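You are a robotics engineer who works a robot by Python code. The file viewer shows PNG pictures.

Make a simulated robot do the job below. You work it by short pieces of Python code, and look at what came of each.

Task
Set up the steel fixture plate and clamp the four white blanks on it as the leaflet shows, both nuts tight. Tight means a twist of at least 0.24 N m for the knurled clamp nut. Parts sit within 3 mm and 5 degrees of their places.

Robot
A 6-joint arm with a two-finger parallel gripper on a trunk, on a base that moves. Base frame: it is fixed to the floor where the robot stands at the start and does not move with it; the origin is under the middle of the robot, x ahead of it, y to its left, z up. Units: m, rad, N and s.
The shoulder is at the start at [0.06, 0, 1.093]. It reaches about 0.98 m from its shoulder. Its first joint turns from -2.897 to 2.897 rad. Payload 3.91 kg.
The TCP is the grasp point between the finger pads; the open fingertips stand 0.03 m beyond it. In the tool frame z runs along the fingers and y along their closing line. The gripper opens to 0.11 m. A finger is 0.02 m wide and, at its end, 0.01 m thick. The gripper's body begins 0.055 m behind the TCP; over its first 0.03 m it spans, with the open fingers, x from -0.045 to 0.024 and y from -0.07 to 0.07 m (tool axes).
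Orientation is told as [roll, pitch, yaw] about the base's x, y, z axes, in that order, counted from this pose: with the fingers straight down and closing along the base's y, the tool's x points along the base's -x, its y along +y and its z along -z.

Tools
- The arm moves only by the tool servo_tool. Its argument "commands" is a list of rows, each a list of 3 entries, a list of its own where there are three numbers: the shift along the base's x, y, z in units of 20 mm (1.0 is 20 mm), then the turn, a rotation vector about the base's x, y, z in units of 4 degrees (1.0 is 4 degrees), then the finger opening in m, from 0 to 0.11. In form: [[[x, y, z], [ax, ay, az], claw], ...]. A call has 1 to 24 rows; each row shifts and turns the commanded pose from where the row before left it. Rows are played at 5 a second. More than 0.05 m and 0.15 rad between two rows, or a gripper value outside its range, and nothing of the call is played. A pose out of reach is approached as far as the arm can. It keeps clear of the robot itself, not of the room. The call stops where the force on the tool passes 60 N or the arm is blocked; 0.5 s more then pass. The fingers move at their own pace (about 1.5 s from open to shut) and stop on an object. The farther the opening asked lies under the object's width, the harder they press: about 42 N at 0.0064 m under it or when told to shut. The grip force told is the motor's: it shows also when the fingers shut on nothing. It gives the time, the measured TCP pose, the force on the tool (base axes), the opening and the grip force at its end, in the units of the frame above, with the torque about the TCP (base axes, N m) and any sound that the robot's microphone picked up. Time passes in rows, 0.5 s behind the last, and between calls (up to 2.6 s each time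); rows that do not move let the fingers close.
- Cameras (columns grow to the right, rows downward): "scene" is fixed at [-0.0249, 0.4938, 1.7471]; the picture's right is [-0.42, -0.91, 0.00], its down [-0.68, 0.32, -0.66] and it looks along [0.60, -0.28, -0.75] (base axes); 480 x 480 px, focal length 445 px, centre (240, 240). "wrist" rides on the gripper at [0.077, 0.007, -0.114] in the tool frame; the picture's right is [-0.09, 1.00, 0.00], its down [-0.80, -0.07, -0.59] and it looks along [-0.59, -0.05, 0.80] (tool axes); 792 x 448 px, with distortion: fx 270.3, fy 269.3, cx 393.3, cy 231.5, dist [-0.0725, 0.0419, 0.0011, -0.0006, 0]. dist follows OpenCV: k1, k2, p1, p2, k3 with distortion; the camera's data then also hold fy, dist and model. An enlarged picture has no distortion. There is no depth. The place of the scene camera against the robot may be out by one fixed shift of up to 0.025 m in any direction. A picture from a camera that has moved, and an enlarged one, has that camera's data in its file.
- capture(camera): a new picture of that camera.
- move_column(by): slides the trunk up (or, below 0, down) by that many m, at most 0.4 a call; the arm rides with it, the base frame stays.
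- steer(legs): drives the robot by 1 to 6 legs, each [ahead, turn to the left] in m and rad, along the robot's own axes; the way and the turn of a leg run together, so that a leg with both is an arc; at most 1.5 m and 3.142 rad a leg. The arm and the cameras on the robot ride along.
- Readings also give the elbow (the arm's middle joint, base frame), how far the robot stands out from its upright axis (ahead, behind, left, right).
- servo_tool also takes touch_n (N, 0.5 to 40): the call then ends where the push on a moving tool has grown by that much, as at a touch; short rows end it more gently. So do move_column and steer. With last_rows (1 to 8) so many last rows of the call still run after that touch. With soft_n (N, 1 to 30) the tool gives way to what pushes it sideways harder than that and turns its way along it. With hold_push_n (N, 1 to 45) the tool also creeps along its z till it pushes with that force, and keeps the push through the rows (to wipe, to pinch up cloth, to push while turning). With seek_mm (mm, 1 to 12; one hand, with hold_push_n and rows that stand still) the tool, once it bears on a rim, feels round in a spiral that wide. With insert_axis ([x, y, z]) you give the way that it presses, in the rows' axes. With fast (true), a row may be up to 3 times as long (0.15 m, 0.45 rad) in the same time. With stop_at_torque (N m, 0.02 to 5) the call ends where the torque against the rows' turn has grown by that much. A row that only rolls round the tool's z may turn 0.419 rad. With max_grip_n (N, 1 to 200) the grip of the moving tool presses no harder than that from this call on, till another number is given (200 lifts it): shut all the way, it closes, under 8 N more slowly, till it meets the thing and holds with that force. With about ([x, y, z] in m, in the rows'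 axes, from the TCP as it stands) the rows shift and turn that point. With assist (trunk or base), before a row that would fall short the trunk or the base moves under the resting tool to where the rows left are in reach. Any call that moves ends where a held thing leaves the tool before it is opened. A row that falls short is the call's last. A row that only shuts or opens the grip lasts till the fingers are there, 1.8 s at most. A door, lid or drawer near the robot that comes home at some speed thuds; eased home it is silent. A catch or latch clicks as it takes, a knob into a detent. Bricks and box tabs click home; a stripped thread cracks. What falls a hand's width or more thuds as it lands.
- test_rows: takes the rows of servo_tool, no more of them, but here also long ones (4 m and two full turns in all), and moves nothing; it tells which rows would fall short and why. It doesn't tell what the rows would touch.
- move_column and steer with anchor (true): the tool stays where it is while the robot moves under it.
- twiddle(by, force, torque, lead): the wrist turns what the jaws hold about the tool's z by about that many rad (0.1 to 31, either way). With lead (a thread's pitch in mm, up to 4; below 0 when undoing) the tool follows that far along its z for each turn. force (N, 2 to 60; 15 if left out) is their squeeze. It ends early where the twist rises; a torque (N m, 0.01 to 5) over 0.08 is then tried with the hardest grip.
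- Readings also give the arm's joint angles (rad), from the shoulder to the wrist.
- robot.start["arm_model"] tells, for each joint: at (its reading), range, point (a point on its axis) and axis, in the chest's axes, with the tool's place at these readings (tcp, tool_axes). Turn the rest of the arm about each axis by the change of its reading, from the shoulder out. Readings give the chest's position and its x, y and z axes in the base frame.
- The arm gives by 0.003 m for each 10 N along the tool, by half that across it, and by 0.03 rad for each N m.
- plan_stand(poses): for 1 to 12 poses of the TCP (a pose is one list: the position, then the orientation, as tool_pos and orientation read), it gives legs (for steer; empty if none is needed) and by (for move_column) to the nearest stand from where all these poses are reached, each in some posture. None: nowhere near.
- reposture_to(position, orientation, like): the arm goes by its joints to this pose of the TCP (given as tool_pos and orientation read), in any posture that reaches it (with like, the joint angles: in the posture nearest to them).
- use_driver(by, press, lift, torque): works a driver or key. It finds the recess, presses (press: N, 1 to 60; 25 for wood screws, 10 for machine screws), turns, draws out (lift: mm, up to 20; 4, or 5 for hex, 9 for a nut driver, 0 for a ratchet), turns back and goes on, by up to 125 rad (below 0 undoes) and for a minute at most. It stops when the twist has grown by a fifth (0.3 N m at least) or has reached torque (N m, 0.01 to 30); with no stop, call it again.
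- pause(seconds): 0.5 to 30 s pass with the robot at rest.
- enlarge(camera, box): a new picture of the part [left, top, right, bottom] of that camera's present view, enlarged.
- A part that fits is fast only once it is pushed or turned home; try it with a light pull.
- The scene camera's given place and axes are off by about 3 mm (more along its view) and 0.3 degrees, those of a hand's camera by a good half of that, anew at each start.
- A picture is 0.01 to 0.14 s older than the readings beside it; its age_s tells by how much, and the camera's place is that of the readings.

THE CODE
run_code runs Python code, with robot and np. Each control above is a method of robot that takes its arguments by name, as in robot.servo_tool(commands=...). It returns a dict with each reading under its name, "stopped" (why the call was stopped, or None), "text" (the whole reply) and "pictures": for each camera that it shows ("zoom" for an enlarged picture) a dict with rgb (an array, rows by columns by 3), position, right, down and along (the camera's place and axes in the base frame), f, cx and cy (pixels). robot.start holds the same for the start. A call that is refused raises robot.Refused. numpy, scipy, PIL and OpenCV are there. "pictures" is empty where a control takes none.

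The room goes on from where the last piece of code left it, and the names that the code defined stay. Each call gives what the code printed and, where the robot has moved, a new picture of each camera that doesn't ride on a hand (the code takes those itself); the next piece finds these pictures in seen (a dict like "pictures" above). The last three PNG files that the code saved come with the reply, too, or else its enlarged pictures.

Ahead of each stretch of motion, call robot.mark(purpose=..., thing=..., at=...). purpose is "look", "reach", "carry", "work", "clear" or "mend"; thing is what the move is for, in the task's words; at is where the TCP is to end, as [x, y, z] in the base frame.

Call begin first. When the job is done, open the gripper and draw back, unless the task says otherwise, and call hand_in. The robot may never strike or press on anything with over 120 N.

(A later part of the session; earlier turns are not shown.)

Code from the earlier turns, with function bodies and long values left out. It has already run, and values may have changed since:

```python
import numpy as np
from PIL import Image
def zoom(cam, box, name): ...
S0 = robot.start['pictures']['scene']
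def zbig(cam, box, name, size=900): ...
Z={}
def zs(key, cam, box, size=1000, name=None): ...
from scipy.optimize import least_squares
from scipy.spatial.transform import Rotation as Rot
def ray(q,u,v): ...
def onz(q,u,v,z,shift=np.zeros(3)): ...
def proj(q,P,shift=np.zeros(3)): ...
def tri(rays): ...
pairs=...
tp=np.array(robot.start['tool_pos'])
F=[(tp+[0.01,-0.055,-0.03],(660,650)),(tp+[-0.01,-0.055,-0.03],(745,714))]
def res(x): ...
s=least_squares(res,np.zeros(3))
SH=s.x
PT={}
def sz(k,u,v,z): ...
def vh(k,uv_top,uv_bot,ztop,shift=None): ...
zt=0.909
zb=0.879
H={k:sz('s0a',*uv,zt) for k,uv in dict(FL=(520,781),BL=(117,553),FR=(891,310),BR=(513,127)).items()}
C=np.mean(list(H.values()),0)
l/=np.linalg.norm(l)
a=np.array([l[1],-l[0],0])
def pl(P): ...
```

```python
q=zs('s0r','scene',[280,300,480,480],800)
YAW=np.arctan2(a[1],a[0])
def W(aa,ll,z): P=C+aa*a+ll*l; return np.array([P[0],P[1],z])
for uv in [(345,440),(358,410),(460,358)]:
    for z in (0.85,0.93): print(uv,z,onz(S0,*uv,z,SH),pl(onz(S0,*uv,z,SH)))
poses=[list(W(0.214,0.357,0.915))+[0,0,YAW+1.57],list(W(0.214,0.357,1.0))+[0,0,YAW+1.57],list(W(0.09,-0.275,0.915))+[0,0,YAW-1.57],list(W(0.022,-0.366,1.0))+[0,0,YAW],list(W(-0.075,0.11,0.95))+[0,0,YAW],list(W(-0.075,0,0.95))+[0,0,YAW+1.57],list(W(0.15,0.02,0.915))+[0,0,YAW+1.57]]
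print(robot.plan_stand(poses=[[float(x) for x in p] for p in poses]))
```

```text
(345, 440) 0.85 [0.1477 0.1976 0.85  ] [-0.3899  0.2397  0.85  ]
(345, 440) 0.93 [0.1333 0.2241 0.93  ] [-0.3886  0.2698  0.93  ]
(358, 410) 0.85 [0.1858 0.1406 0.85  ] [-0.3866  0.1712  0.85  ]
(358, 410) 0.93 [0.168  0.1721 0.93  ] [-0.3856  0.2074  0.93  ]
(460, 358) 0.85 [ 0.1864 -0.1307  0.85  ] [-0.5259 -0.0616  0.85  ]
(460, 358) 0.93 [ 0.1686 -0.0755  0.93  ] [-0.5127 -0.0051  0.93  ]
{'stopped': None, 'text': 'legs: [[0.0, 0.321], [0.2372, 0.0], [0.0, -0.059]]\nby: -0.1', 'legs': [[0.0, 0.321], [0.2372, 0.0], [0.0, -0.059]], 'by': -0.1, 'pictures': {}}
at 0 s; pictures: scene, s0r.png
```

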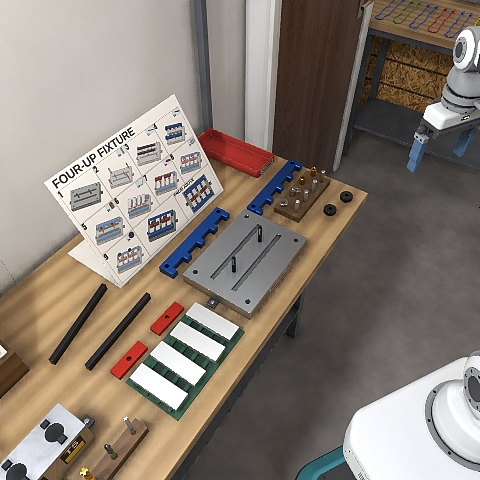

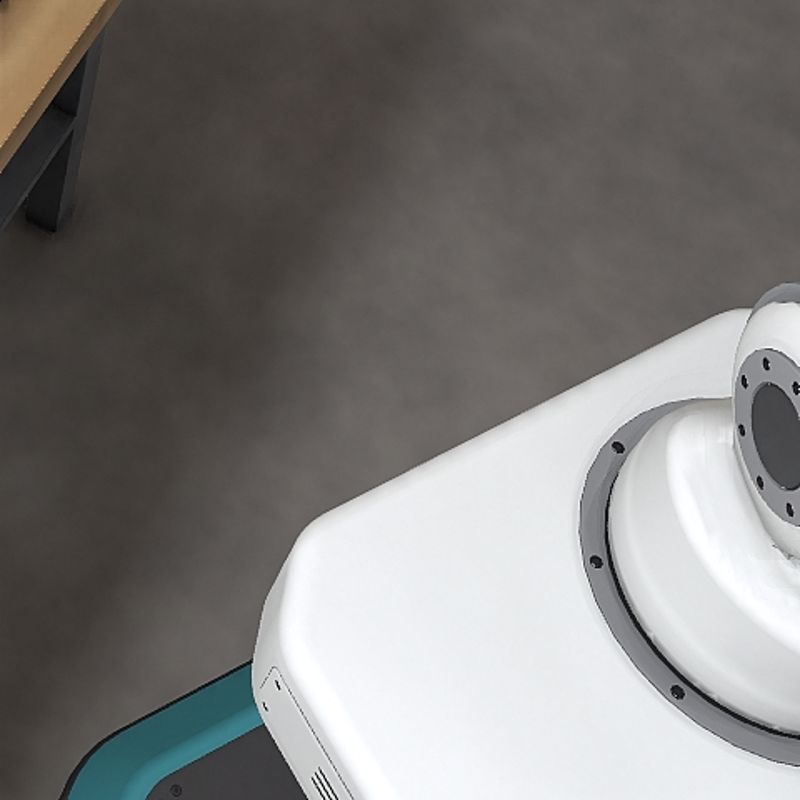

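```python
q=zs('s0l','scene',[170,260,330,480],700)
print('leg foot',pl(onz(S0,293,337,0,SH)))
for z in (0.15,0.25,0.35):
    print(z,[onz(Z['s0r'],*uv,z,SH)[:2] for uv in [(250,660),(110,735),(62,795)]])
q=zs('w0l','wrist',[380,0,680,170],1000)
```

```text
leg foot [-0.0257 -0.3485  0.    ]
0.15 [array([ 0.2636, -0.0174]), array([0.2627, 0.122 ]), array([0.24  , 0.1809])]
0.25 [array([0.2462, 0.0147]), array([0.2454, 0.1455]), array([0.2241, 0.2007])]
0.35 [array([0.2288, 0.0468]), array([0.2281, 0.1689]), array([0.2082, 0.2205])]
at 0 s; pictures: s0l.png, w0l.png
```

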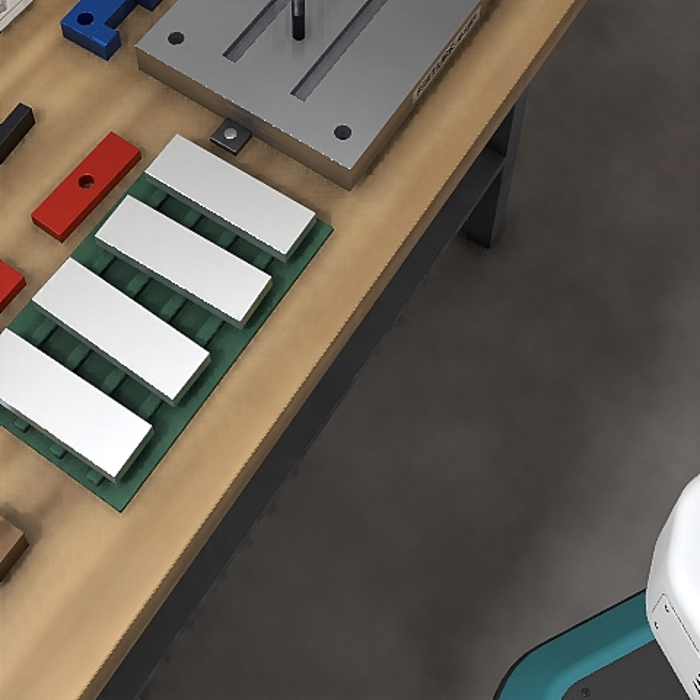

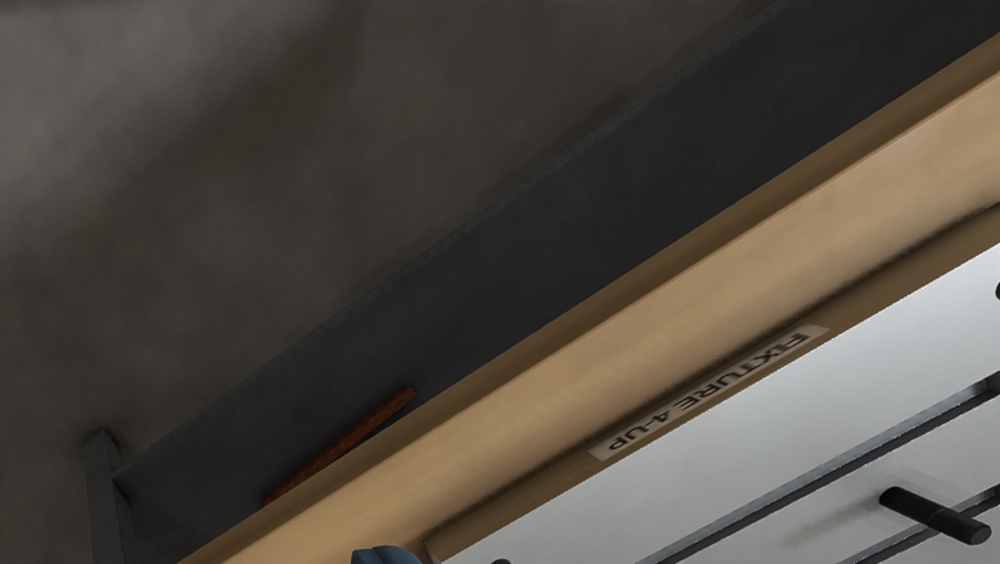

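```python
zs('wfL','wrist',[220,170,352,245]); zs('wfR','wrist',[440,155,572,230])
R0=np.diag([-1.,1,-1])
def Rof(o): return Rot.from_euler('xyz',o).as_matrix()@R0
ST={}
LOG=[]
def upd(r,show=True):
    global ST
    ST=r; LOG.append({k:v for k,v in r.items() if k!='pictures'})
    if show:
        print('t',r['t'],'stop',r['stopped'],'pos',r['tool_pos'],'pl',pl(np.array(r['tool_pos'])),'ori',r['orientation'],'F',r['force'],'T',r['wrist_torque'],'w',r['gripper_width'],'g',r['grip_force'])
        for ln in r['text'].split('\n'):
            if not any(ln.startswith(s) for s in ['t:','tool_pos','orientation','force:','wrist_torque','gripper_width','grip_force','joint angles','elbow','trunk travel','robot x','stands out','chest']): print('   >',ln)
    return r
Z['wfL']['tool']=Z['wfR']['tool']=Z['w0a']['tool']=Z['w0b']['tool']=(np.array(robot.start['tool_pos']),Rof(robot.start['orientation']))
robot.mark(purpose='reach',thing='dowel pin',at=[0.664,0.067,1.214])
r=upd(robot.steer(legs=[[0.175,0.4]]))
print(r['text']); print(r['pictures'].keys())
```

```text
t 2.3 stop None pos [0.6654, 0.0545, 1.213] pl [-0.0198 -0.1496  1.213 ] ori [-0.001, 0.0, 0.403] F [0.1, -0.3, 0.1] T [0.01, -0.04, -0.02] w 0.11 g 0.1
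t: 2.3
tool_pos: [0.6654, 0.0545, 1.213]
orientation: [-0.001, 0.0, 0.403]
force: [0.1, -0.3, 0.1]
wrist_torque: [0.01, -0.04, -0.02]
gripper_width: 0.11
grip_force: 0.1
joint angles: [0.382, 0.089, 0.0, 1.768, 0.0, 1.285, -0.382]
elbow: [0.3024, 0.0465, 1.4867]
trunk travel left (down, up): [-0.518, 0.092]
robot x, y, heading: [0.1693, 0.0213, 0.403]
stands out: [0.517, 0.26, 0.263, 0.263]
chest position: [0.1716, 0.0214, 1.0932]
chest axes: [[0.9196, 0.3928, 0.0002], [-0.3928, 0.9196, -0.0001], [-0.0002, 0.0, 1.0]]
dict_keys([])
at 2 s; pictures: scene, wfL.png, wfR.png
```

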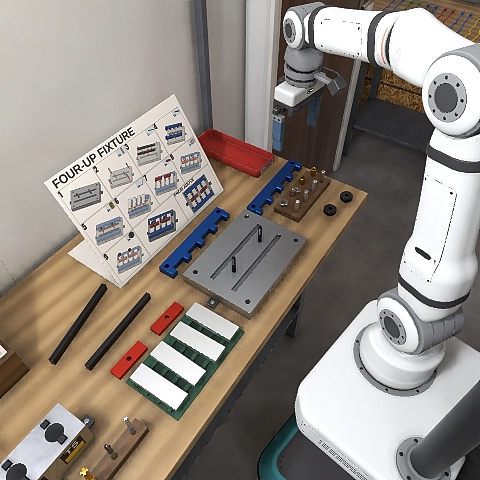

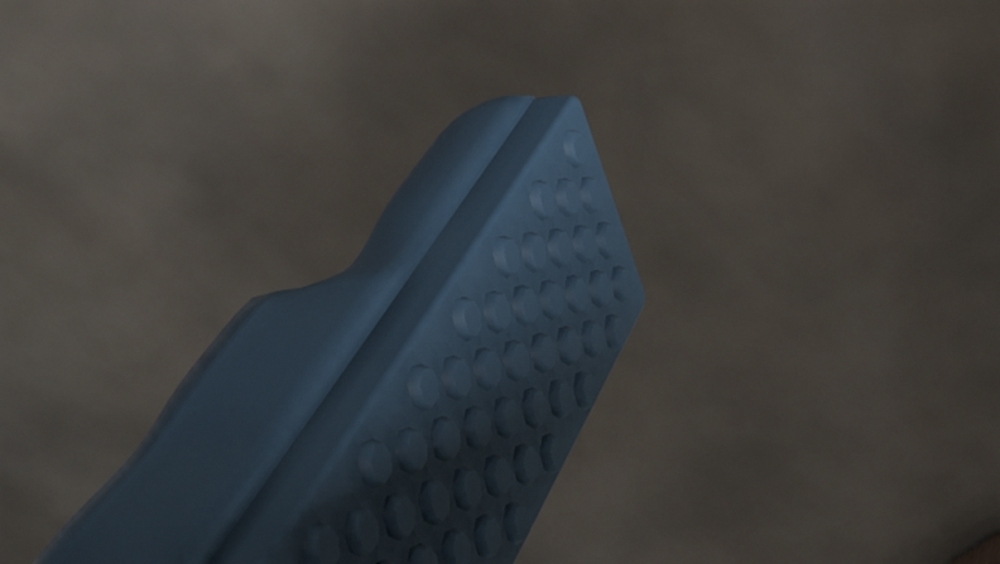

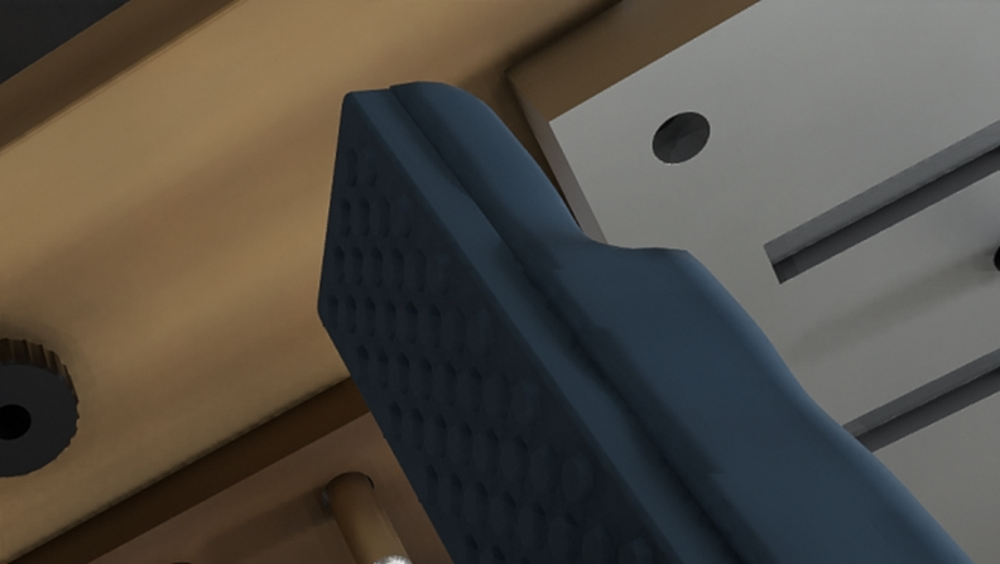

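```python
def cap(name='w.png',scale=1.5):
    r=robot.capture(camera='wrist'); p=r['pictures']['wrist']
    Image.fromarray(p['rgb']).resize((int(792*scale),int(448*scale)),Image.BICUBIC).save(name); return p
def wz(key,box,size=1000):
    q=zs(key,'wrist',box,size); q['tool']=(np.array(ST['tool_pos']),Rof(ST['orientation'])); return q
p=cap()
wz('w1a',[380,50,640,240]); wz('w1b',[220,60,440,230])
for k in ['w0a','w1a']:
    t,R=Z[k]['tool']; print(R.T@(Z[k]['position']-t), R.T@Z[k]['right'],R.T@Z[k]['down'],R.T@Z[k]['along'])
t,R=Z['wfL']['tool']
for k,y in (('wfL',-0.055),('wfR',0.055)):
    print(k,[proj(Z[k],t+R@np.array([x,y,0.03])) for x in (0.01,-0.01)])
```

```text
[ 0.0765  0.006  -0.1149] [-0.0887  0.996  -0.0003] [-0.7997 -0.0714 -0.5961] [-0.5938 -0.0526  0.8029]
[ 0.0784  0.0048 -0.1162] [-0.0863  0.9963 -0.0011] [-0.8    -0.07   -0.5959] [-0.5938 -0.0506  0.8031]
wfL [array([618.5465, 105.6952]), array([686.4442, 315.5209])]
wfR [array([361.4182, 104.8468]), array([332.0812, 329.2293])]
at 2 s; pictures: w.png, w1a.png, w1b.png
```

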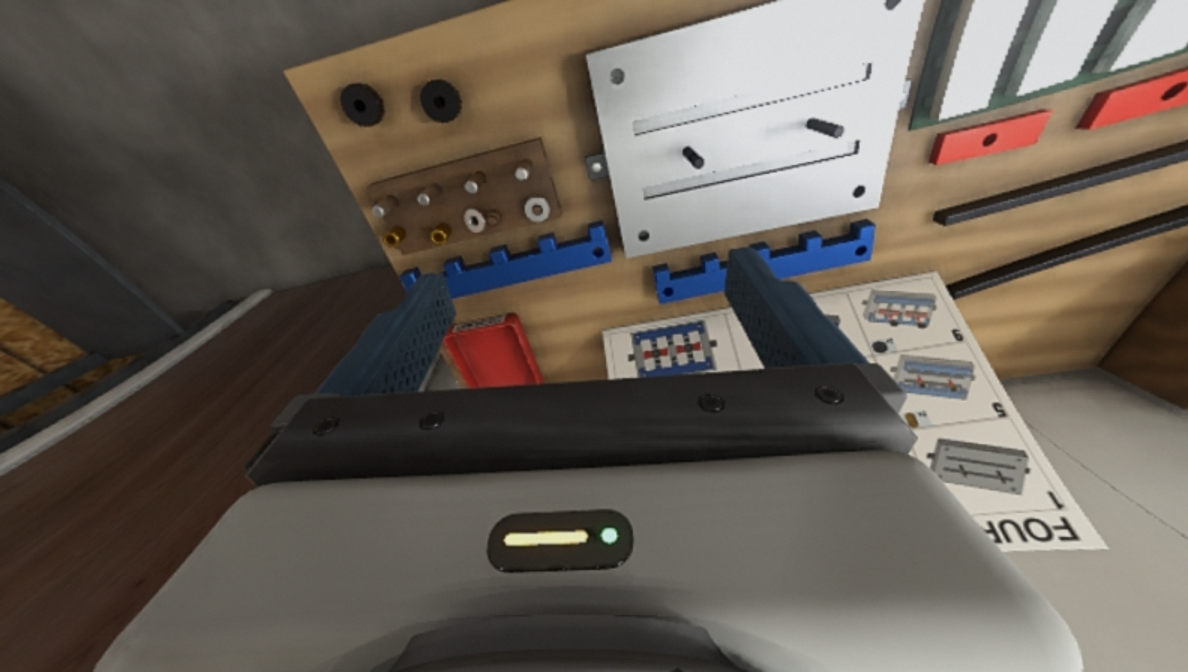

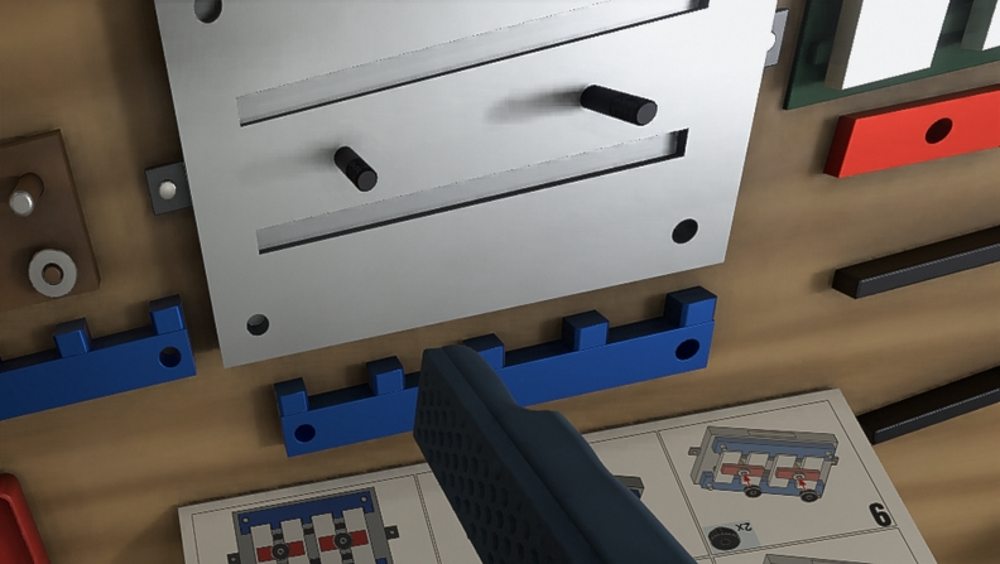

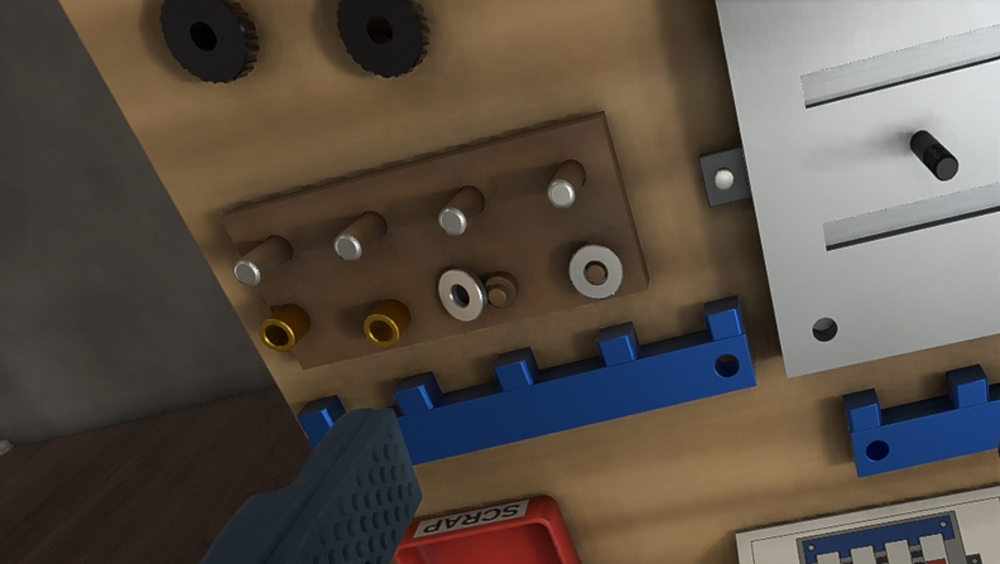

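```python
for st,k in ((robot.start,'w0a'),(ST,'w1a')):
    A=np.array(st['chest axes']); c=np.array(st['chest position'])
    print(A@(Z[k]['position']-c),A@Z[k]['right'],A@Z[k]['along'],A@(np.array(st['tool_pos'])-c))
r=robot.capture(camera='wrist'); print(r['text'], r['pictures']['wrist']['position'])
wz('w1c',[380,0,640,146]); wz('w1d',[240,85,390,170]); wz('w1e',[600,0,792,140])
```

```text
[ 0.3908 -0.1571  0.2361] [ 0.0887  0.996  -0.0007] [ 0.5939 -0.0534 -0.8027] [ 0.4673 -0.1632  0.1212]
[ 0.3887 -0.1585  0.2359] [0.087  0.9962 0.0002] [ 0.5936 -0.0517 -0.8031] [ 0.4671 -0.1635  0.1197]
taken [0.5913 0.0283 1.3292]
at 2 s; pictures: w1c.png, w1d.png, w1e.png
```

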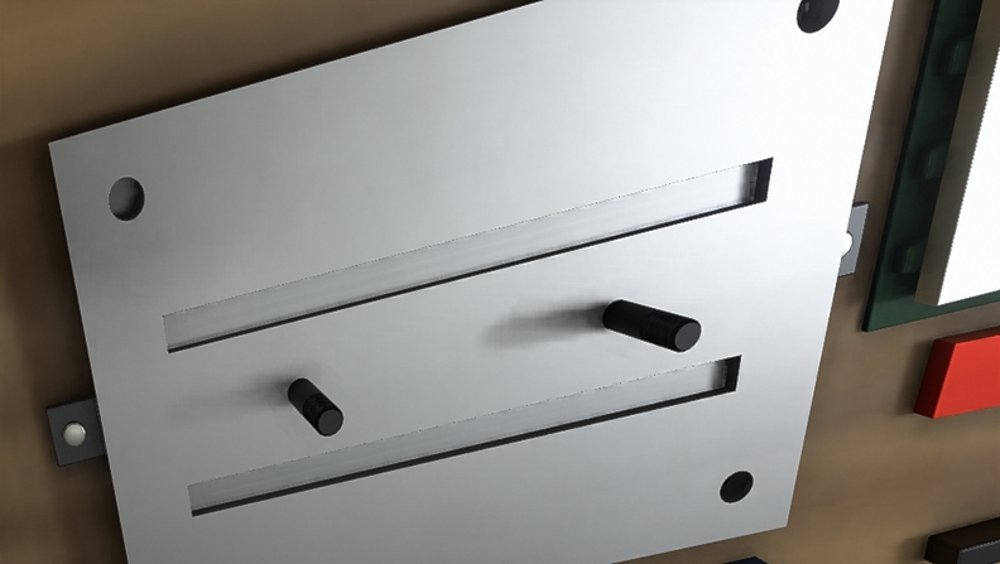

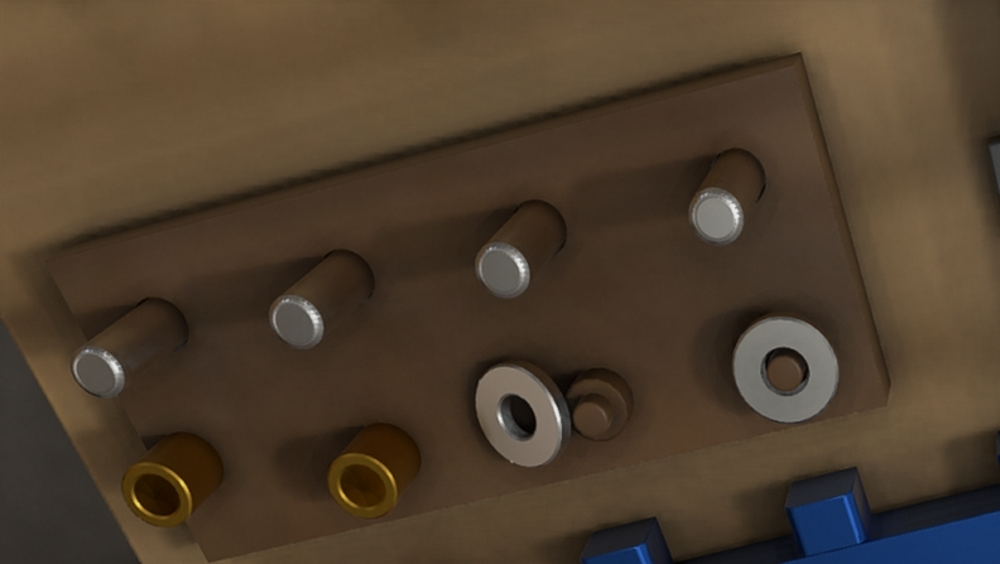

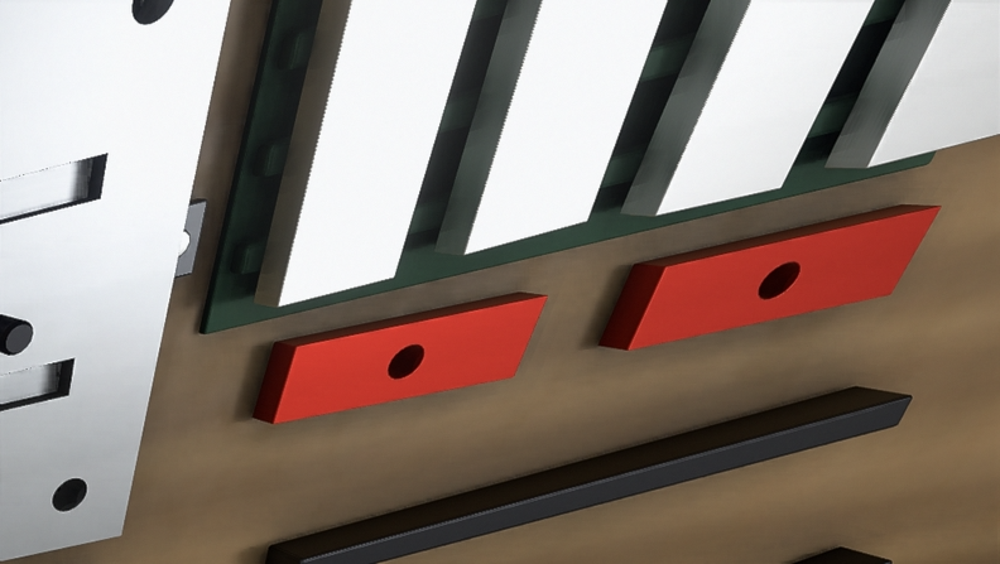

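```python
OBS=[]  # (point, image key, u, v)
def ob(k,**kw):
    for n,uv in kw.items(): OBS.append((n,k,float(uv[0]),float(uv[1])))
ob('s0a',hFL=(520,781),hBL=(117.5,553),hFR=(891.5,310),hBR=(513,127.5),cFL=(541,871),cFR=(981,294),cBL=(19,574),cBR=(500,66),studL=(412,445),studR=(619,211),sBL1=(229,596),sBL2=(263,614),sBR1=(597,184),sFL1=(393,687),sFL2=(428,707),sFR1=(751,259),sFR2=(784,274),c1R=(295,88),c2L=(565,46))
ob('s0b',n1=(630,604),n2=(834,438),pin1=(220,517),pin2=(331,385),pin3=(438,260),pin4=(540,139),sl1=(282,219),sl2=(422,113),peg1=(43,517),peg2=(154,388))
ob('s0c',c1L=(104,724))
ob('s0p',st1=(684,680),st2=(978,361))
ob('w0a',hFL=(765.5,162),hBL=(782,449),hFR=(216,468),cFL=(834,72),cFR=(155,460),cBL=(840,457),studL=(730,431),c1L=(814,531),sFL2=(752,255),sFL1=(753,281),sBL2=(761,373),sBL1=(761,395),sFR2=(255,520),sFR1=(262,535))
ob('w0b',n1=(502,256),n2=(274,341),pin1=(822,386),pin2=(669,464),peg1=(856,429))
ob('w1c',hFR=(126.5,198.5),hBL=(736.5,486.5),cFR=(48,143),cBL=(787,526),studL=(686,335),studR=(330,422),sFR2=(162,316),sFR1=(168,353),sBR1=(192,517),sFL2=(773,157),sFL1=(767,201),sBL2=(741,355),sBL1=(736,390))
ob('w1a',hBR=(258,324.5),cBR=(224,368),c1R=(304,433),c1L=(687,349),c2L=(170,357))
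ob('w1b',n1=(379,30),n2=(203,36))
ob('w1d',pin1=(715,216),pin2=(501,270),pin3=(295,321),pin4=(97,371),sl1=(362,485),sl2=(156,494),peg1=(785,372),peg2=(591,418))
ob('w1e',st2=(406,361),st1=(779.5,280))
# camera groups: images that share one pose
def grp(k):
    return 'scene' if k.startswith('s') else tuple(np.round(Z[k]['position'],5))
def camR(q): 
    M=np.array([q['right'],q['down'],q['along']]).T
    U,_,Vt=np.linalg.svd(M); return U@Vt
def withpose(q,p,R):
    d=dict(q); d['position']=p; d['right']=R[:,0]; d['down']=R[:,1]; d['along']=R[:,2]; return d
def BA(obs,planar=('hFL','hBL','hFR','hBR','cFL','cFR','cBL','cBR','sBL1','sBL2','sBR1','sFL1','sFL2','sFR1','sFR2'),init={}):
    names=sorted({o[0] for o in obs}); groups=list(dict.fromkeys(grp(o[1]) for o in obs))
    rep={grp(o[1]):Z[o[1]] for o in obs}
    X0=[]
    for n in names:
        rs=[]
        for o in obs:
            if o[0]==n:
                oo,d=ray(Z[o[1]],o[2],o[3]); rs.append((oo+(SH if grp(o[1])=='scene' else 0),d))
        X0.append(tri(rs)[0])
    ng=len(groups)
    def cams(x):
        out={}
        for i,g in enumerate(groups):
            q=rep[g];R=camR(q);p=np.array(q['position']);d=x[6+6*i:12+6*i]
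            if g=='scene': out[g]=(p+SH+d[:3],Rot.from_rotvec(d[3:]).as_matrix()@R)
            else: out[g]=(p+R@x[:3]+d[:3],Rot.from_rotvec(d[3:]).as_matrix()@R@Rot.from_rotvec(x[3:6]).as_matrix())
        return out
    def f(x):
        cs=cams(x);X=x[6+6*ng:].reshape(-1,3);r=[]
        for n,k,u,v in obs:
            r+=list((proj(withpose(Z[k],*cs[grp(k)]),X[names.index(n)])-[u,v])/1.0)
        r+=list(x[:3]/0.002)+list(x[3:6]/0.003)
        for i,g in enumerate(groups):
            d=x[6+6*i:12+6*i]
            r+=list(d[:3]/(0.01 if g=='scene' else 0.0008))+list(d[3:]/(0.005 if g=='scene' else 0.0015))
        zs_=np.array([X[names.index(n),2] for n in planar if n in names]); r+=list((zs_-zs_.mean())/0.0001)
        return np.array(r)
    s=least_squares(f,np.r_[np.zeros(6+6*ng),np.ravel(X0)],x_scale=0.001,loss='soft_l1')
    X=dict(zip(names,s.x[6+6*ng:].reshape(-1,3)))
    return X,cams(s.x),s.x[:6],s.x[6:6+6*ng].reshape(-1,6),s.fun[:2*len(obs)].reshape(-1,2)
X,CAM,MNT,DD,RR=BA(OBS)
print('mount',MNT*1000);print(DD*1000);print('rms',RR.std(),[(OBS[i][:2],RR[i]) for i in np.where(np.abs(RR).max(1)>1.8)[0]])
def setframe(X):
    global C,a,l,YAW
    C=np.mean([X[k] for k in('hFL','hBL','hFR','hBR')],0); l=X['hFL']+X['hBL']-X['hFR']-X['hBR']; l[2]=0; l/=np.linalg.norm(l); a=np.array([l[1],-l[0],0]); YAW=np.arctan2(a[1],a[0]); print(C,YAW)
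setframe(X)
for n in X: print(n,pl(X[n]))
```

```text
mount [ 0.52    0.6528  0.4038 -0.2946 -1.0108  0.2885]
[[-0.3952 -0.0503 -1.3527 -1.5813 -2.3615 -1.636 ]
 [ 0.2427 -0.276  -0.0806 -0.1432 -0.0958  0.6199]
 [-0.2398  0.2764  0.0893 -0.0262  0.0282 -0.9024]]
rms 0.5031119945720329 []
[0.6051 0.191  0.9112] 0.5409447686272377
c1L [0.1501 0.1305 0.901 ]
c1R [ 0.1556 -0.0932  0.9006]
c2L [ 0.0873 -0.1642  0.9013]
cBL [0.0961 0.1346 0.9111]
cBR [ 0.0959 -0.1344  0.9112]
cFL [-0.0969  0.1339  0.9112]
cFR [-0.0963 -0.1345  0.9112]
hBL [0.0751 0.1117 0.9112]
hBR [ 0.0752 -0.1116  0.9112]
hFL [-0.0751  0.1115  0.9111]
hFR [-0.0752 -0.1116  0.9112]
n1 [-0.0925 -0.2751  0.9012]
n2 [-0.107  -0.349   0.9012]
peg1 [ 0.0221 -0.2141  0.9142]
peg2 [ 0.0222 -0.2638  0.9146]
pin1 [-0.0198 -0.2144  0.9366]
pin2 [-0.0197 -0.2642  0.9368]
pin3 [-0.02   -0.3135  0.9372]
pin4 [-0.0202 -0.3623  0.9384]
sBL1 [0.0369 0.1052 0.9111]
sBL2 [0.0243 0.1051 0.9112]
sBR1 [ 0.0369 -0.1053  0.9112]
sFL1 [-0.0246  0.105   0.9112]
sFL2 [-0.0374  0.105   0.9112]
sFR1 [-0.0247 -0.1052  0.9111]
sFR2 [-0.0371 -0.1055  0.9112]
sl1 [ 0.0231 -0.3232  0.9215]
sl2 [ 0.0136 -0.3736  0.9224]
st1 [0.0601 0.3606 0.8938]
st2 [0.0589 0.238  0.8936]
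studL [-0.0001  0.058   0.9619]
studR [-0.     -0.0578  0.9622]
at 2 s; pictures: none, as the robot has not moved
```

```python
def cur(): return np.array(ST['tool_pos'],float),Rof(ST['orientation'])
def Ryaw(y): return Rot.from_euler('z',y).as_matrix()@R0
CMD={'p':cur()[0].copy(),'R':cur()[1].copy(),'g':0.11}
def ease(n):
    t=np.arange(1,n+1)/n; return 0.5*t+0.5*(0.5-0.5*np.cos(np.pi*t))
def path_rows(pts,rv=np.zeros(3),g0=None,g1=None,step=0.035,astep=0.11,rot_span=(0,1),g_span=(0,1),rad=0.03,nmin=1):
    """pts: polyline from the present commanded point; corners are rounded."""
    pts=[np.array(p,float) for p in pts]; dense=[pts[0]]
    for i in range(1,len(pts)-1):
        u=pts[i-1]-pts[i];v=pts[i+1]-pts[i];lu=np.linalg.norm(u);lv=np.linalg.norm(v)
        if lu<1e-6 or lv<1e-6: continue
        A=pts[i]+u/lu*min(rad,lu*0.5);B=pts[i]+v/lv*min(rad,lv*0.5)
        for t in np.linspace(0,1,9): dense.append((1-t)**2*A+2*t*(1-t)*pts[i]+t*t*B)
    dense.append(pts[-1]); dense=np.array(dense)
    s=np.r_[0,np.cumsum(np.linalg.norm(np.diff(dense,axis=0),axis=1))]; L=s[-1]
    ang=np.linalg.norm(rv)
    n=max(nmin,int(np.ceil(L/step)),int(np.ceil(ang/astep/(rot_span[1]-rot_span[0]))))
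    e=np.r_[0,ease(n)]
    P=np.array([np.interp(e*L,s,dense[:,i]) for i in range(3)]).T if L>1e-9 else np.repeat(dense[:1],n+1,0)
    fr=np.clip((e-rot_span[0])/(rot_span[1]-rot_span[0]),0,1)
    fg=np.clip((e-g_span[0])/(g_span[1]-g_span[0]),0,1)
    rows=[]
    for i in range(n):
        g=g0+(g1-g0)*fg[i+1]
        rows.append([[float(x) for x in (P[i+1]-P[i])/0.02],[float(x) for x in rv*(fr[i+1]-fr[i])/np.radians(4)],float(g)])
    return rows
def play(rows,show=True,**kw):
    for i in range(0,len(rows),24):
        ch=rows[i:i+24]
        r=robot.servo_tool(commands=ch,**kw); upd(r,show)
        for row in ch:
            CMD['p']=CMD['p']+np.array(row[0])*0.02; CMD['R']=Rot.from_rotvec(np.array(row[1])*np.radians(4)).as_matrix()@CMD['R']; CMD['g']=row[2]
        if r['stopped']: break
    return r
def go(pts,R=None,g=None,dyaw=None,kw={},show=True,**opt):
    if np.ndim(pts)==1: pts=[pts]
    rv=np.zeros(3) if R is None else Rot.from_matrix(R@CMD['R'].T).as_rotvec()
    if dyaw is not None: rv=np.array([0,0,dyaw])
    g1=CMD['g'] if g is None else g
    g0=opt.pop('g0',g1)
    rows=path_rows([CMD['p']]+list(pts),rv,g0,g1,**opt)
    return play(rows,show,**kw)
tgt=X['pin1'].copy(); tgt[2]=0.99
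robot.mark(purpose='reach',thing='dowel pin',at=[float(x) for x in tgt])
r=go([tgt+[0,0,0.07],tgt],R=Ryaw(YAW),g=0.028,rad=0.06)
print(CMD['p'],r['pictures'].keys())
p=cap(); wz('w2a',[326,140,458,215]);
```

```text
t 4.1 stop None pos [0.6984, -0.0012, 0.9908] pl [-0.019  -0.2128  0.9908] ori [0.001, 0.0, 0.536] F [-0.7, 0.6, 0.6] T [0.0, -0.01, -0.02] w 0.0285 g 0.1
   > joints allow a turn about the tool's z of: [3.665, -2.269]
[ 0.6985 -0.003   0.99  ] dict_keys([])
at 4 s; pictures: scene, w.png, w2a.png
```

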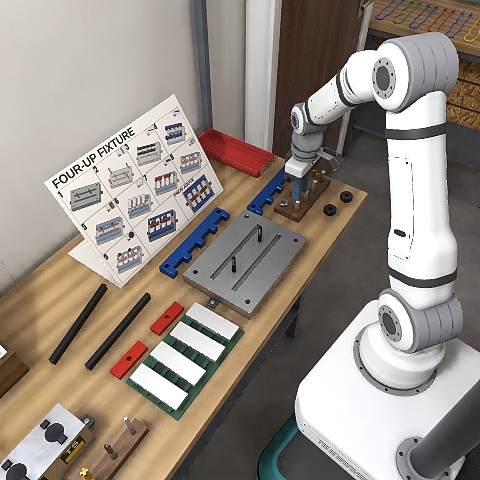

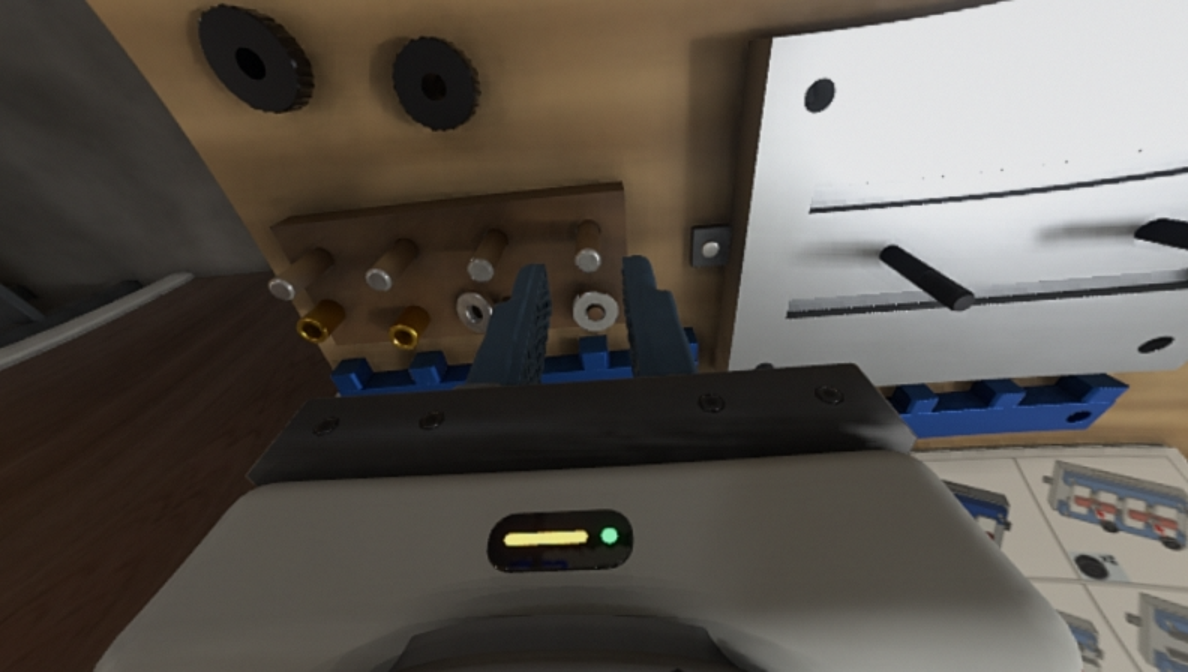

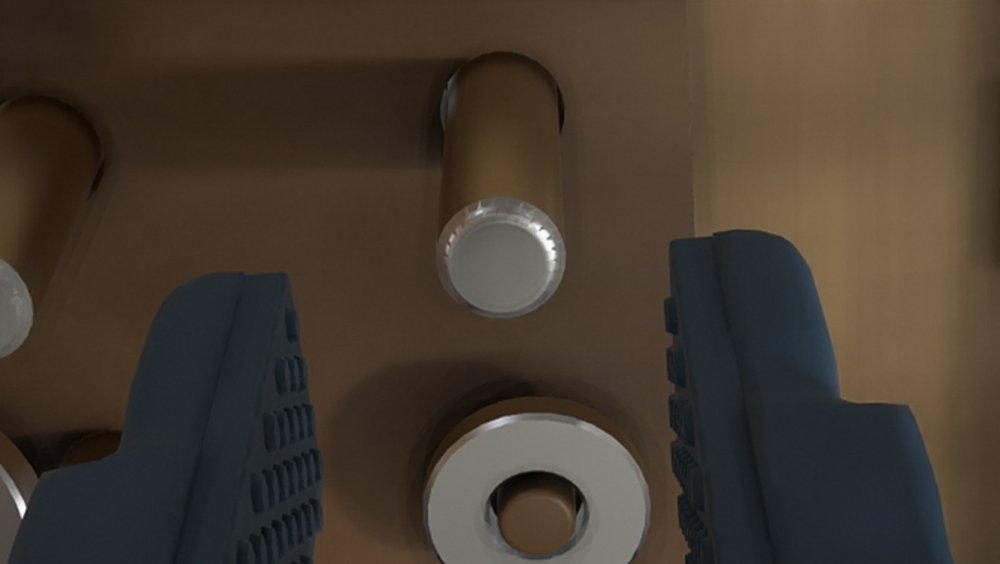

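```python
wz('w2b',[490,20,790,250]); wz('w2c',[120,0,340,124]); wz('w2d',[170,130,350,240])
```

```text
at 4 s; pictures: w2b.png, w2c.png, w2d.png
```

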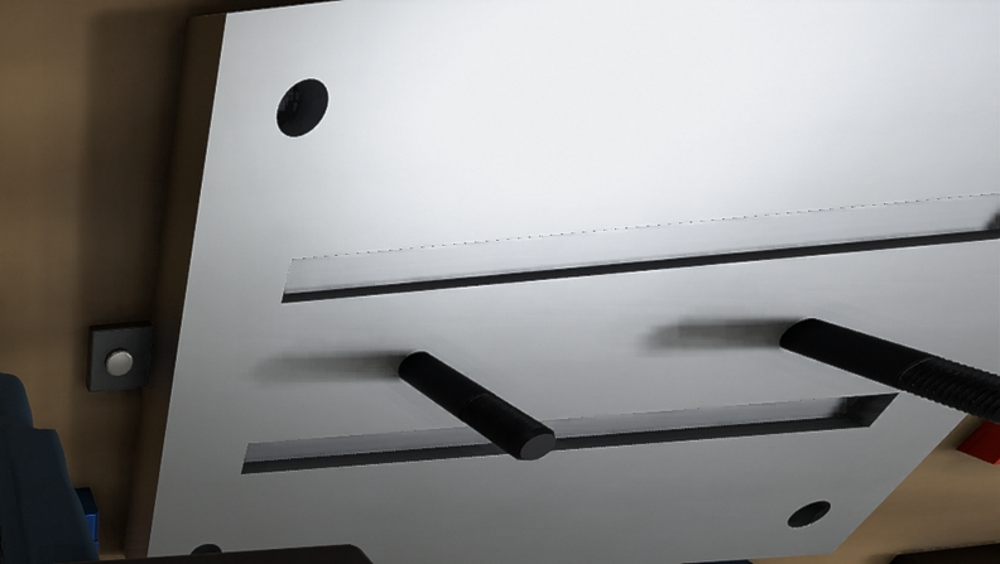

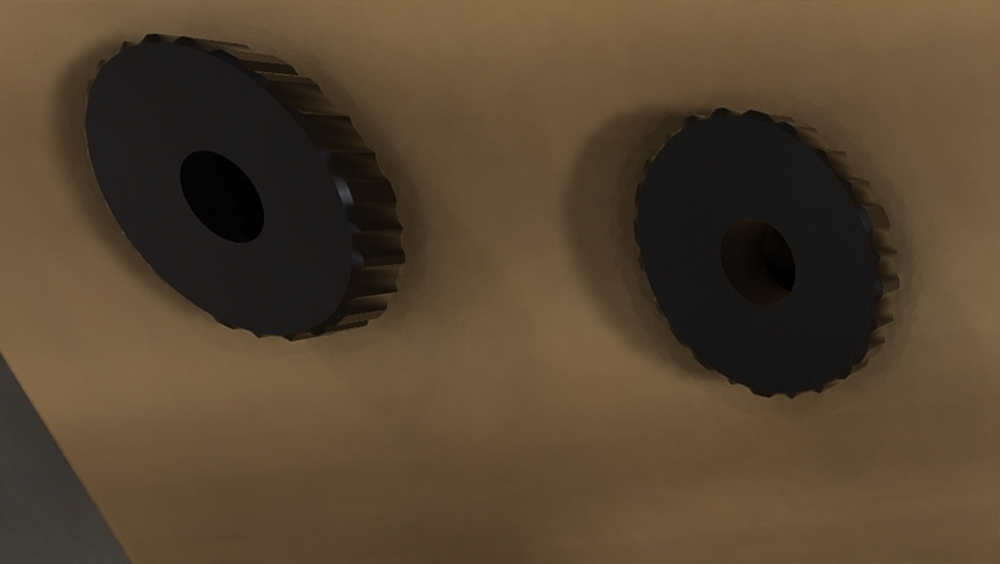

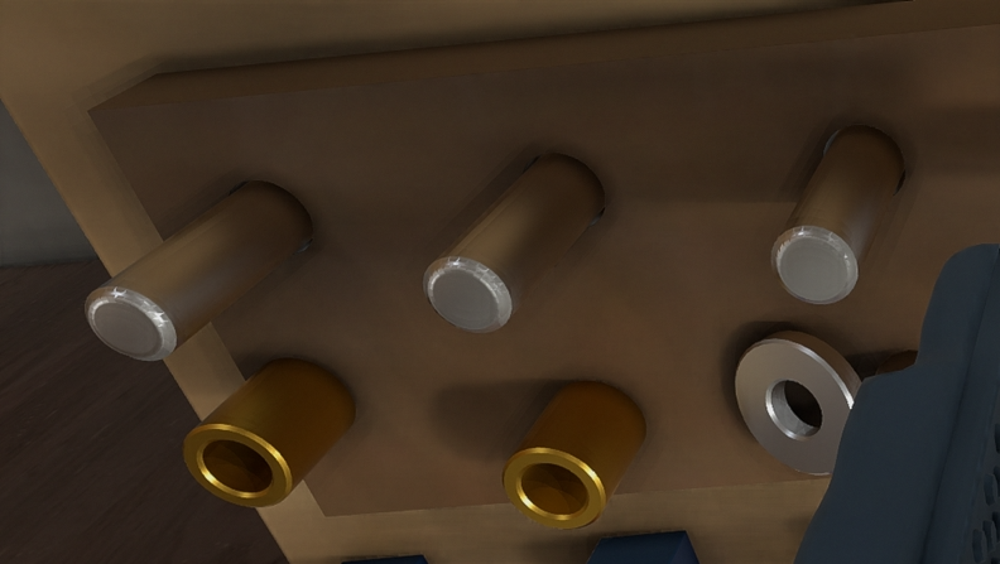

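```python
ob('w2a',pin1=(500.5,265),peg1=(536,517))
ob('w2b',hFR=(302.5,107.5),cFR=(226,13),hBL=(809,514),studR=(538,447),sFR1=(281,303),sFR2=(291,259),sBR1=(241,474),sBL2=(899,393),sBL1=(870,426),cBL=(833,550))
ob('w2c',n2=(222,196),n1=(758,262))
ob('w2d',pin4=(126,327),pin3=(465,298),pin2=(813,269),sl2=(237,466),sl1=(554,489))
X,CAM,MNT,DD,RR=BA(OBS)
print('mount',MNT*1000);print(DD*1000);print('rms',RR.std(),[(OBS[i][:2],RR[i]) for i in np.where(np.abs(RR).max(1)>1.8)[0]])
setframe(X)
for n in X: print(n,pl(X[n]))
for k in ['w0a','w1a','w2a']:
    t,R=Z[k]['tool']; print(R.T@(Z[k]['position']-t), R.T@Z[k]['right'],R.T@Z[k]['down'],R.T@Z[k]['along'])
# mount from fingers
Rm0=Rot.from_matrix([Z[k]['tool'][1].T@camR(Z[k]) for k in ['w0a','w1a','w2a']]).mean().as_matrix(); pm0=np.array([0.077,0.007,-0.114])
FO=[('wfL',1,-1,0.11,(579,96)),('wfL',-1,-1,0.11,(647,298)),('wfR',1,1,0.11,(344,92)),('wfR',-1,1,0.11,(316,315)),('w2a',1,-1,0.028,(288,273)),('w2a',1,1,0.028,(670,240))]
def ff(x):
    p=pm0+x[:3];R=Rm0@Rot.from_rotvec(x[3:6]).as_matrix();r=[]
    for k,sx,sy,w,uv in FO: r+=list((proj(withpose(Z[k],p,R),[sx*(0.01+x[6]),sy*(w/2+x[7]),0.03])-uv)/2)
    return np.r_[r,x[:3]/0.0017,x[3:6]/0.003,x[6]/0.0005]
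s=least_squares(ff,np.zeros(8),x_scale=0.001); print(s.x*1000,s.fun)
PM=pm0+s.x[:3]; RM=Rm0@Rot.from_rotvec(s.x[3:6]).as_matrix()
def toolof(p,R): Rt=R@RM.T; return p-Rt@PM,Rt
def eul(R): return Rot.from_matrix(R@R0.T).as_euler('xyz')
for k in ['w0a','w1a','w2a']:
    t,R=toolof(*CAM[grp(k)]); print(k,t,eul(R),Z[k]['tool'][0],eul(Z[k]['tool'][1]))
print('pin in tool',R.T@(X['pin1']-t))
```

```text
mount [ 0.5432  0.7628  0.5252 -0.9869 -1.4322  0.3671]
[[ 0.0003 -0.132  -0.4702 -1.4238 -1.6779 -1.2694]
 [ 0.2507 -0.3405 -0.1674  0.0132  0.2244  0.8888]
 [-0.2269  0.316   0.1375 -0.3257  0.0897 -0.4845]
 [-0.021   0.0203  0.0314  0.3563 -0.5832 -0.6155]]
rms 0.584324761058536 [(('cBL', 'w2b'), array([-0.1171,  2.6895]))]
[0.6055 0.191  0.9108] 0.5411535353806727
c1L [0.1503 0.1306 0.9006]
c1R [ 0.1558 -0.0932  0.9002]
c2L [ 0.0875 -0.1643  0.9009]
cBL [0.096  0.1347 0.9108]
cBR [ 0.096  -0.1344  0.9108]
cFL [-0.0969  0.134   0.9108]
cFR [-0.0965 -0.1347  0.9108]
hBL [0.0751 0.1118 0.9108]
hBR [ 0.0752 -0.1116  0.9108]
hFL [-0.0751  0.1116  0.9108]
hFR [-0.0752 -0.1117  0.9108]
n1 [-0.0925 -0.2752  0.9009]
n2 [-0.1071 -0.349   0.9009]
peg1 [ 0.0221 -0.2145  0.9135]
peg2 [ 0.0223 -0.2641  0.9142]
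pin1 [-0.0196 -0.2145  0.9364]
pin2 [-0.0197 -0.2643  0.9365]
pin3 [-0.0199 -0.3138  0.9369]
pin4 [-0.0201 -0.363   0.9377]
sBL1 [0.0369 0.1052 0.9108]
sBL2 [0.0244 0.1051 0.9108]
sBR1 [ 0.0371 -0.1053  0.9108]
sFL1 [-0.0246  0.105   0.9108]
sFL2 [-0.0374  0.1051  0.9108]
sFR1 [-0.0246 -0.1053  0.9108]
sFR2 [-0.0372 -0.1055  0.9108]
sl1 [ 0.0233 -0.3235  0.9211]
sl2 [ 0.0139 -0.3744  0.9213]
st1 [0.0602 0.3609 0.8933]
st2 [0.059  0.2381 0.8932]
studL [-0.0001  0.058   0.9616]
studR [-0.     -0.0577  0.9626]
[ 0.0765  0.006  -0.1149] [-0.0887  0.996  -0.0003] [-0.7997 -0.0714 -0.5961] [-0.5938 -0.0526  0.8029]
[ 0.0784  0.0048 -0.1162] [-0.0863  0.9963 -0.0011] [-0.8    -0.07   -0.5959] [-0.5938 -0.0506  0.8031]
[ 0.0785  0.0054 -0.1151] [-0.0846  0.9964  0.0013] [-0.8011 -0.0672 -0.5949] [-0.5926 -0.0514  0.8038]
[-1.4245  1.1816 -1.7129 -1.1261 -0.3736  0.4748 -0.243   1.0449] [-0.2781 -0.6714  0.0333  1.0056 -0.0901  0.8708  0.0212 -0.8104  0.2376 -0.601   0.1445  0.3327 -0.8379  0.6951 -1.0076 -0.3754 -0.1245  0.1583 -0.4859]
w0a [ 0.4677 -0.1657  1.2135] [-0.0017 -0.0002 -0.0018] [ 0.4674 -0.1634  1.2144] [-0.001  0.     0.   ]
w1a [0.6646 0.0514 1.2137] [-0.0011 -0.      0.4022] [0.6654 0.0545 1.213 ] [-0.001  0.     0.403]
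w2a [ 0.6979 -0.0043  0.9902] [-0.0011  0.0007  0.5368] [ 0.6984 -0.0012  0.9908] [0.001 0.    0.536]
pin in tool [-0.0019  0.0006  0.0538]
at 4 s; pictures: none, as the robot has not moved
```

```python
def still(n=1,g=None): return [[[0,0,0],[0,0,0],CMD['g'] if g is None else g] for _ in range(n)]
t,R=toolof(*CAM[grp('w2a')])
d=X['pin1']-(t+R@np.array([0,0,0.014])); tgt=CMD['p']+d
robot.mark(purpose='reach',thing='dowel pin',at=[float(x) for x in tgt])
rows=path_rows([CMD['p'],tgt],np.zeros(3),0.028,0.028,step=0.015)+still(1,0.028)+still(1,0.0)
r=play(rows)
print(CMD['p'])
wz('w3a',[326,150,458,225]); zs('s3','scene',[260,150,340,230],800);
```

```text
t 5.7 stop None pos [0.7, -0.0011, 0.952] pl [-0.018  -0.2133  0.952 ] ori [0.001, 0.0, 0.536] F [0.6, -0.4, 1.0] T [-0.02, 0.02, 0.0] w 0.0105 g 41.9
   > mean force: [-0.11, -0.04, 0.28]
   > joints allow a turn about the tool's z of: [3.665, -2.269]
[ 0.6998 -0.0015  0.9502]
at 6 s; pictures: scene, w3a.png, s3.png
```

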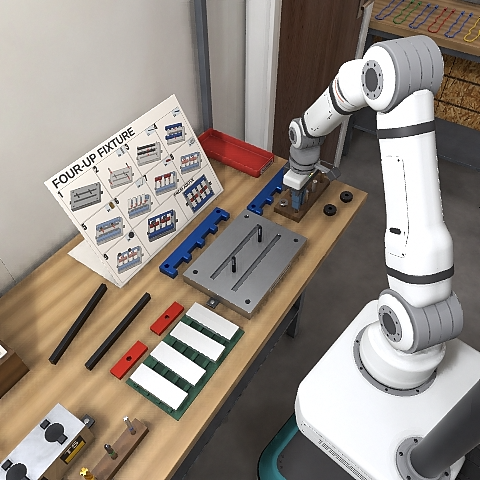

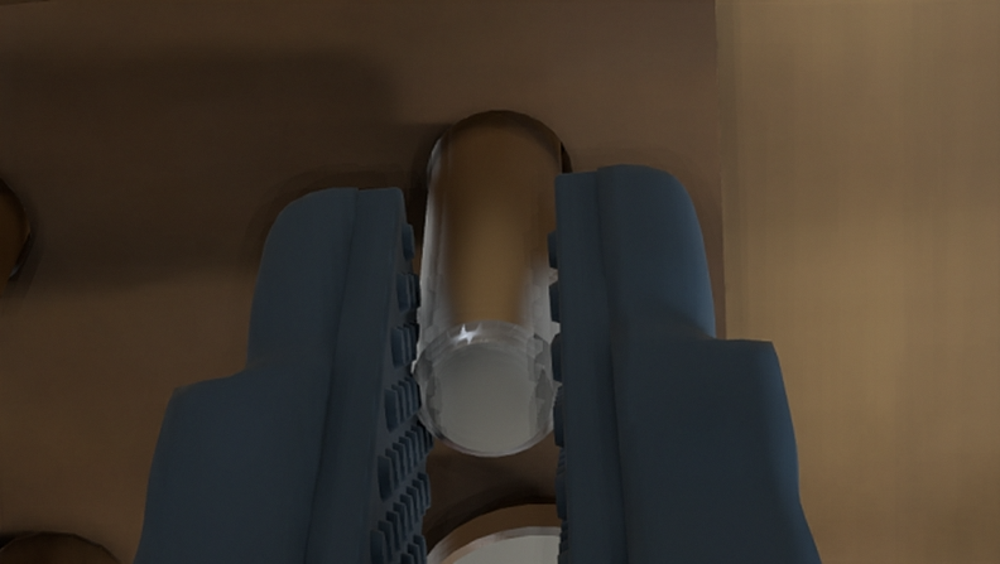

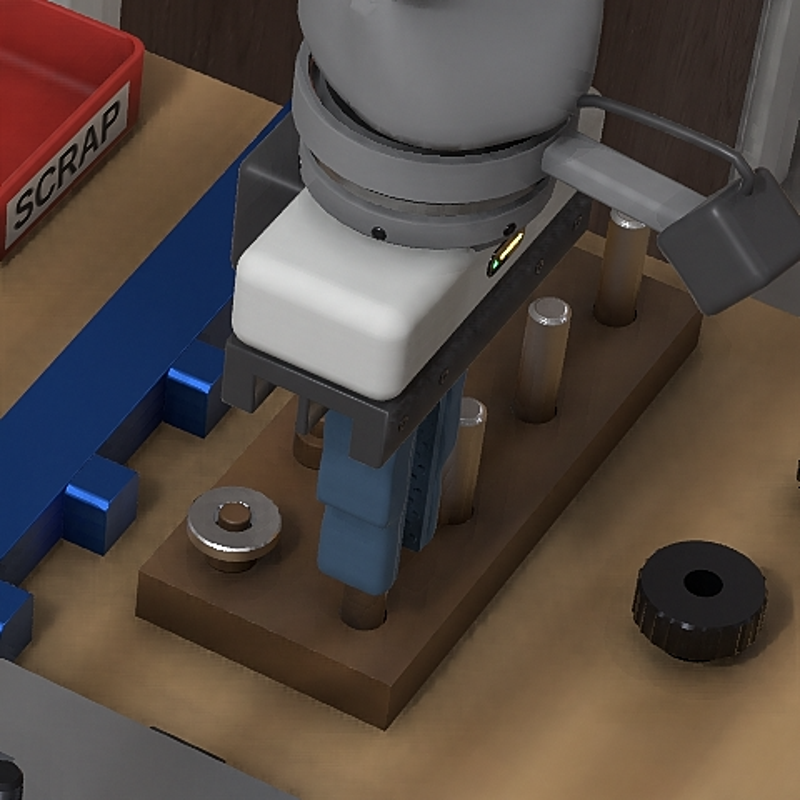

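```python
OFF=CMD['p']-X['pin1']; print(OFF)
tgt=X['hBR']+OFF; tgt[2]=0.992
robot.mark(purpose='carry',thing='dowel pin',at=[float(x) for x in tgt])
p0=CMD['p'].copy()
r=go([p0+[0,0,0.06],tgt+[0,0,0.018],tgt],step=0.025,rad=0.025)
p=cap(); wz('w4a',[326,125,458,200]); zs('s4','scene',[210,170,290,250],800);
```

```text
[0.0006 0.0014 0.0138]
t 8.0 stop None pos [0.7287, 0.1355, 0.9938] pl [ 0.077  -0.111   0.9938] ori [0.001, 0.0, 0.536] F [-0.1, 0.6, -0.9] T [0.01, 0.01, -0.01] w 0.0105 g 41.9
   > joints allow a turn about the tool's z of: [3.316, -2.618]
at 8 s; pictures: scene, w.png, w4a.png, s4.png
```

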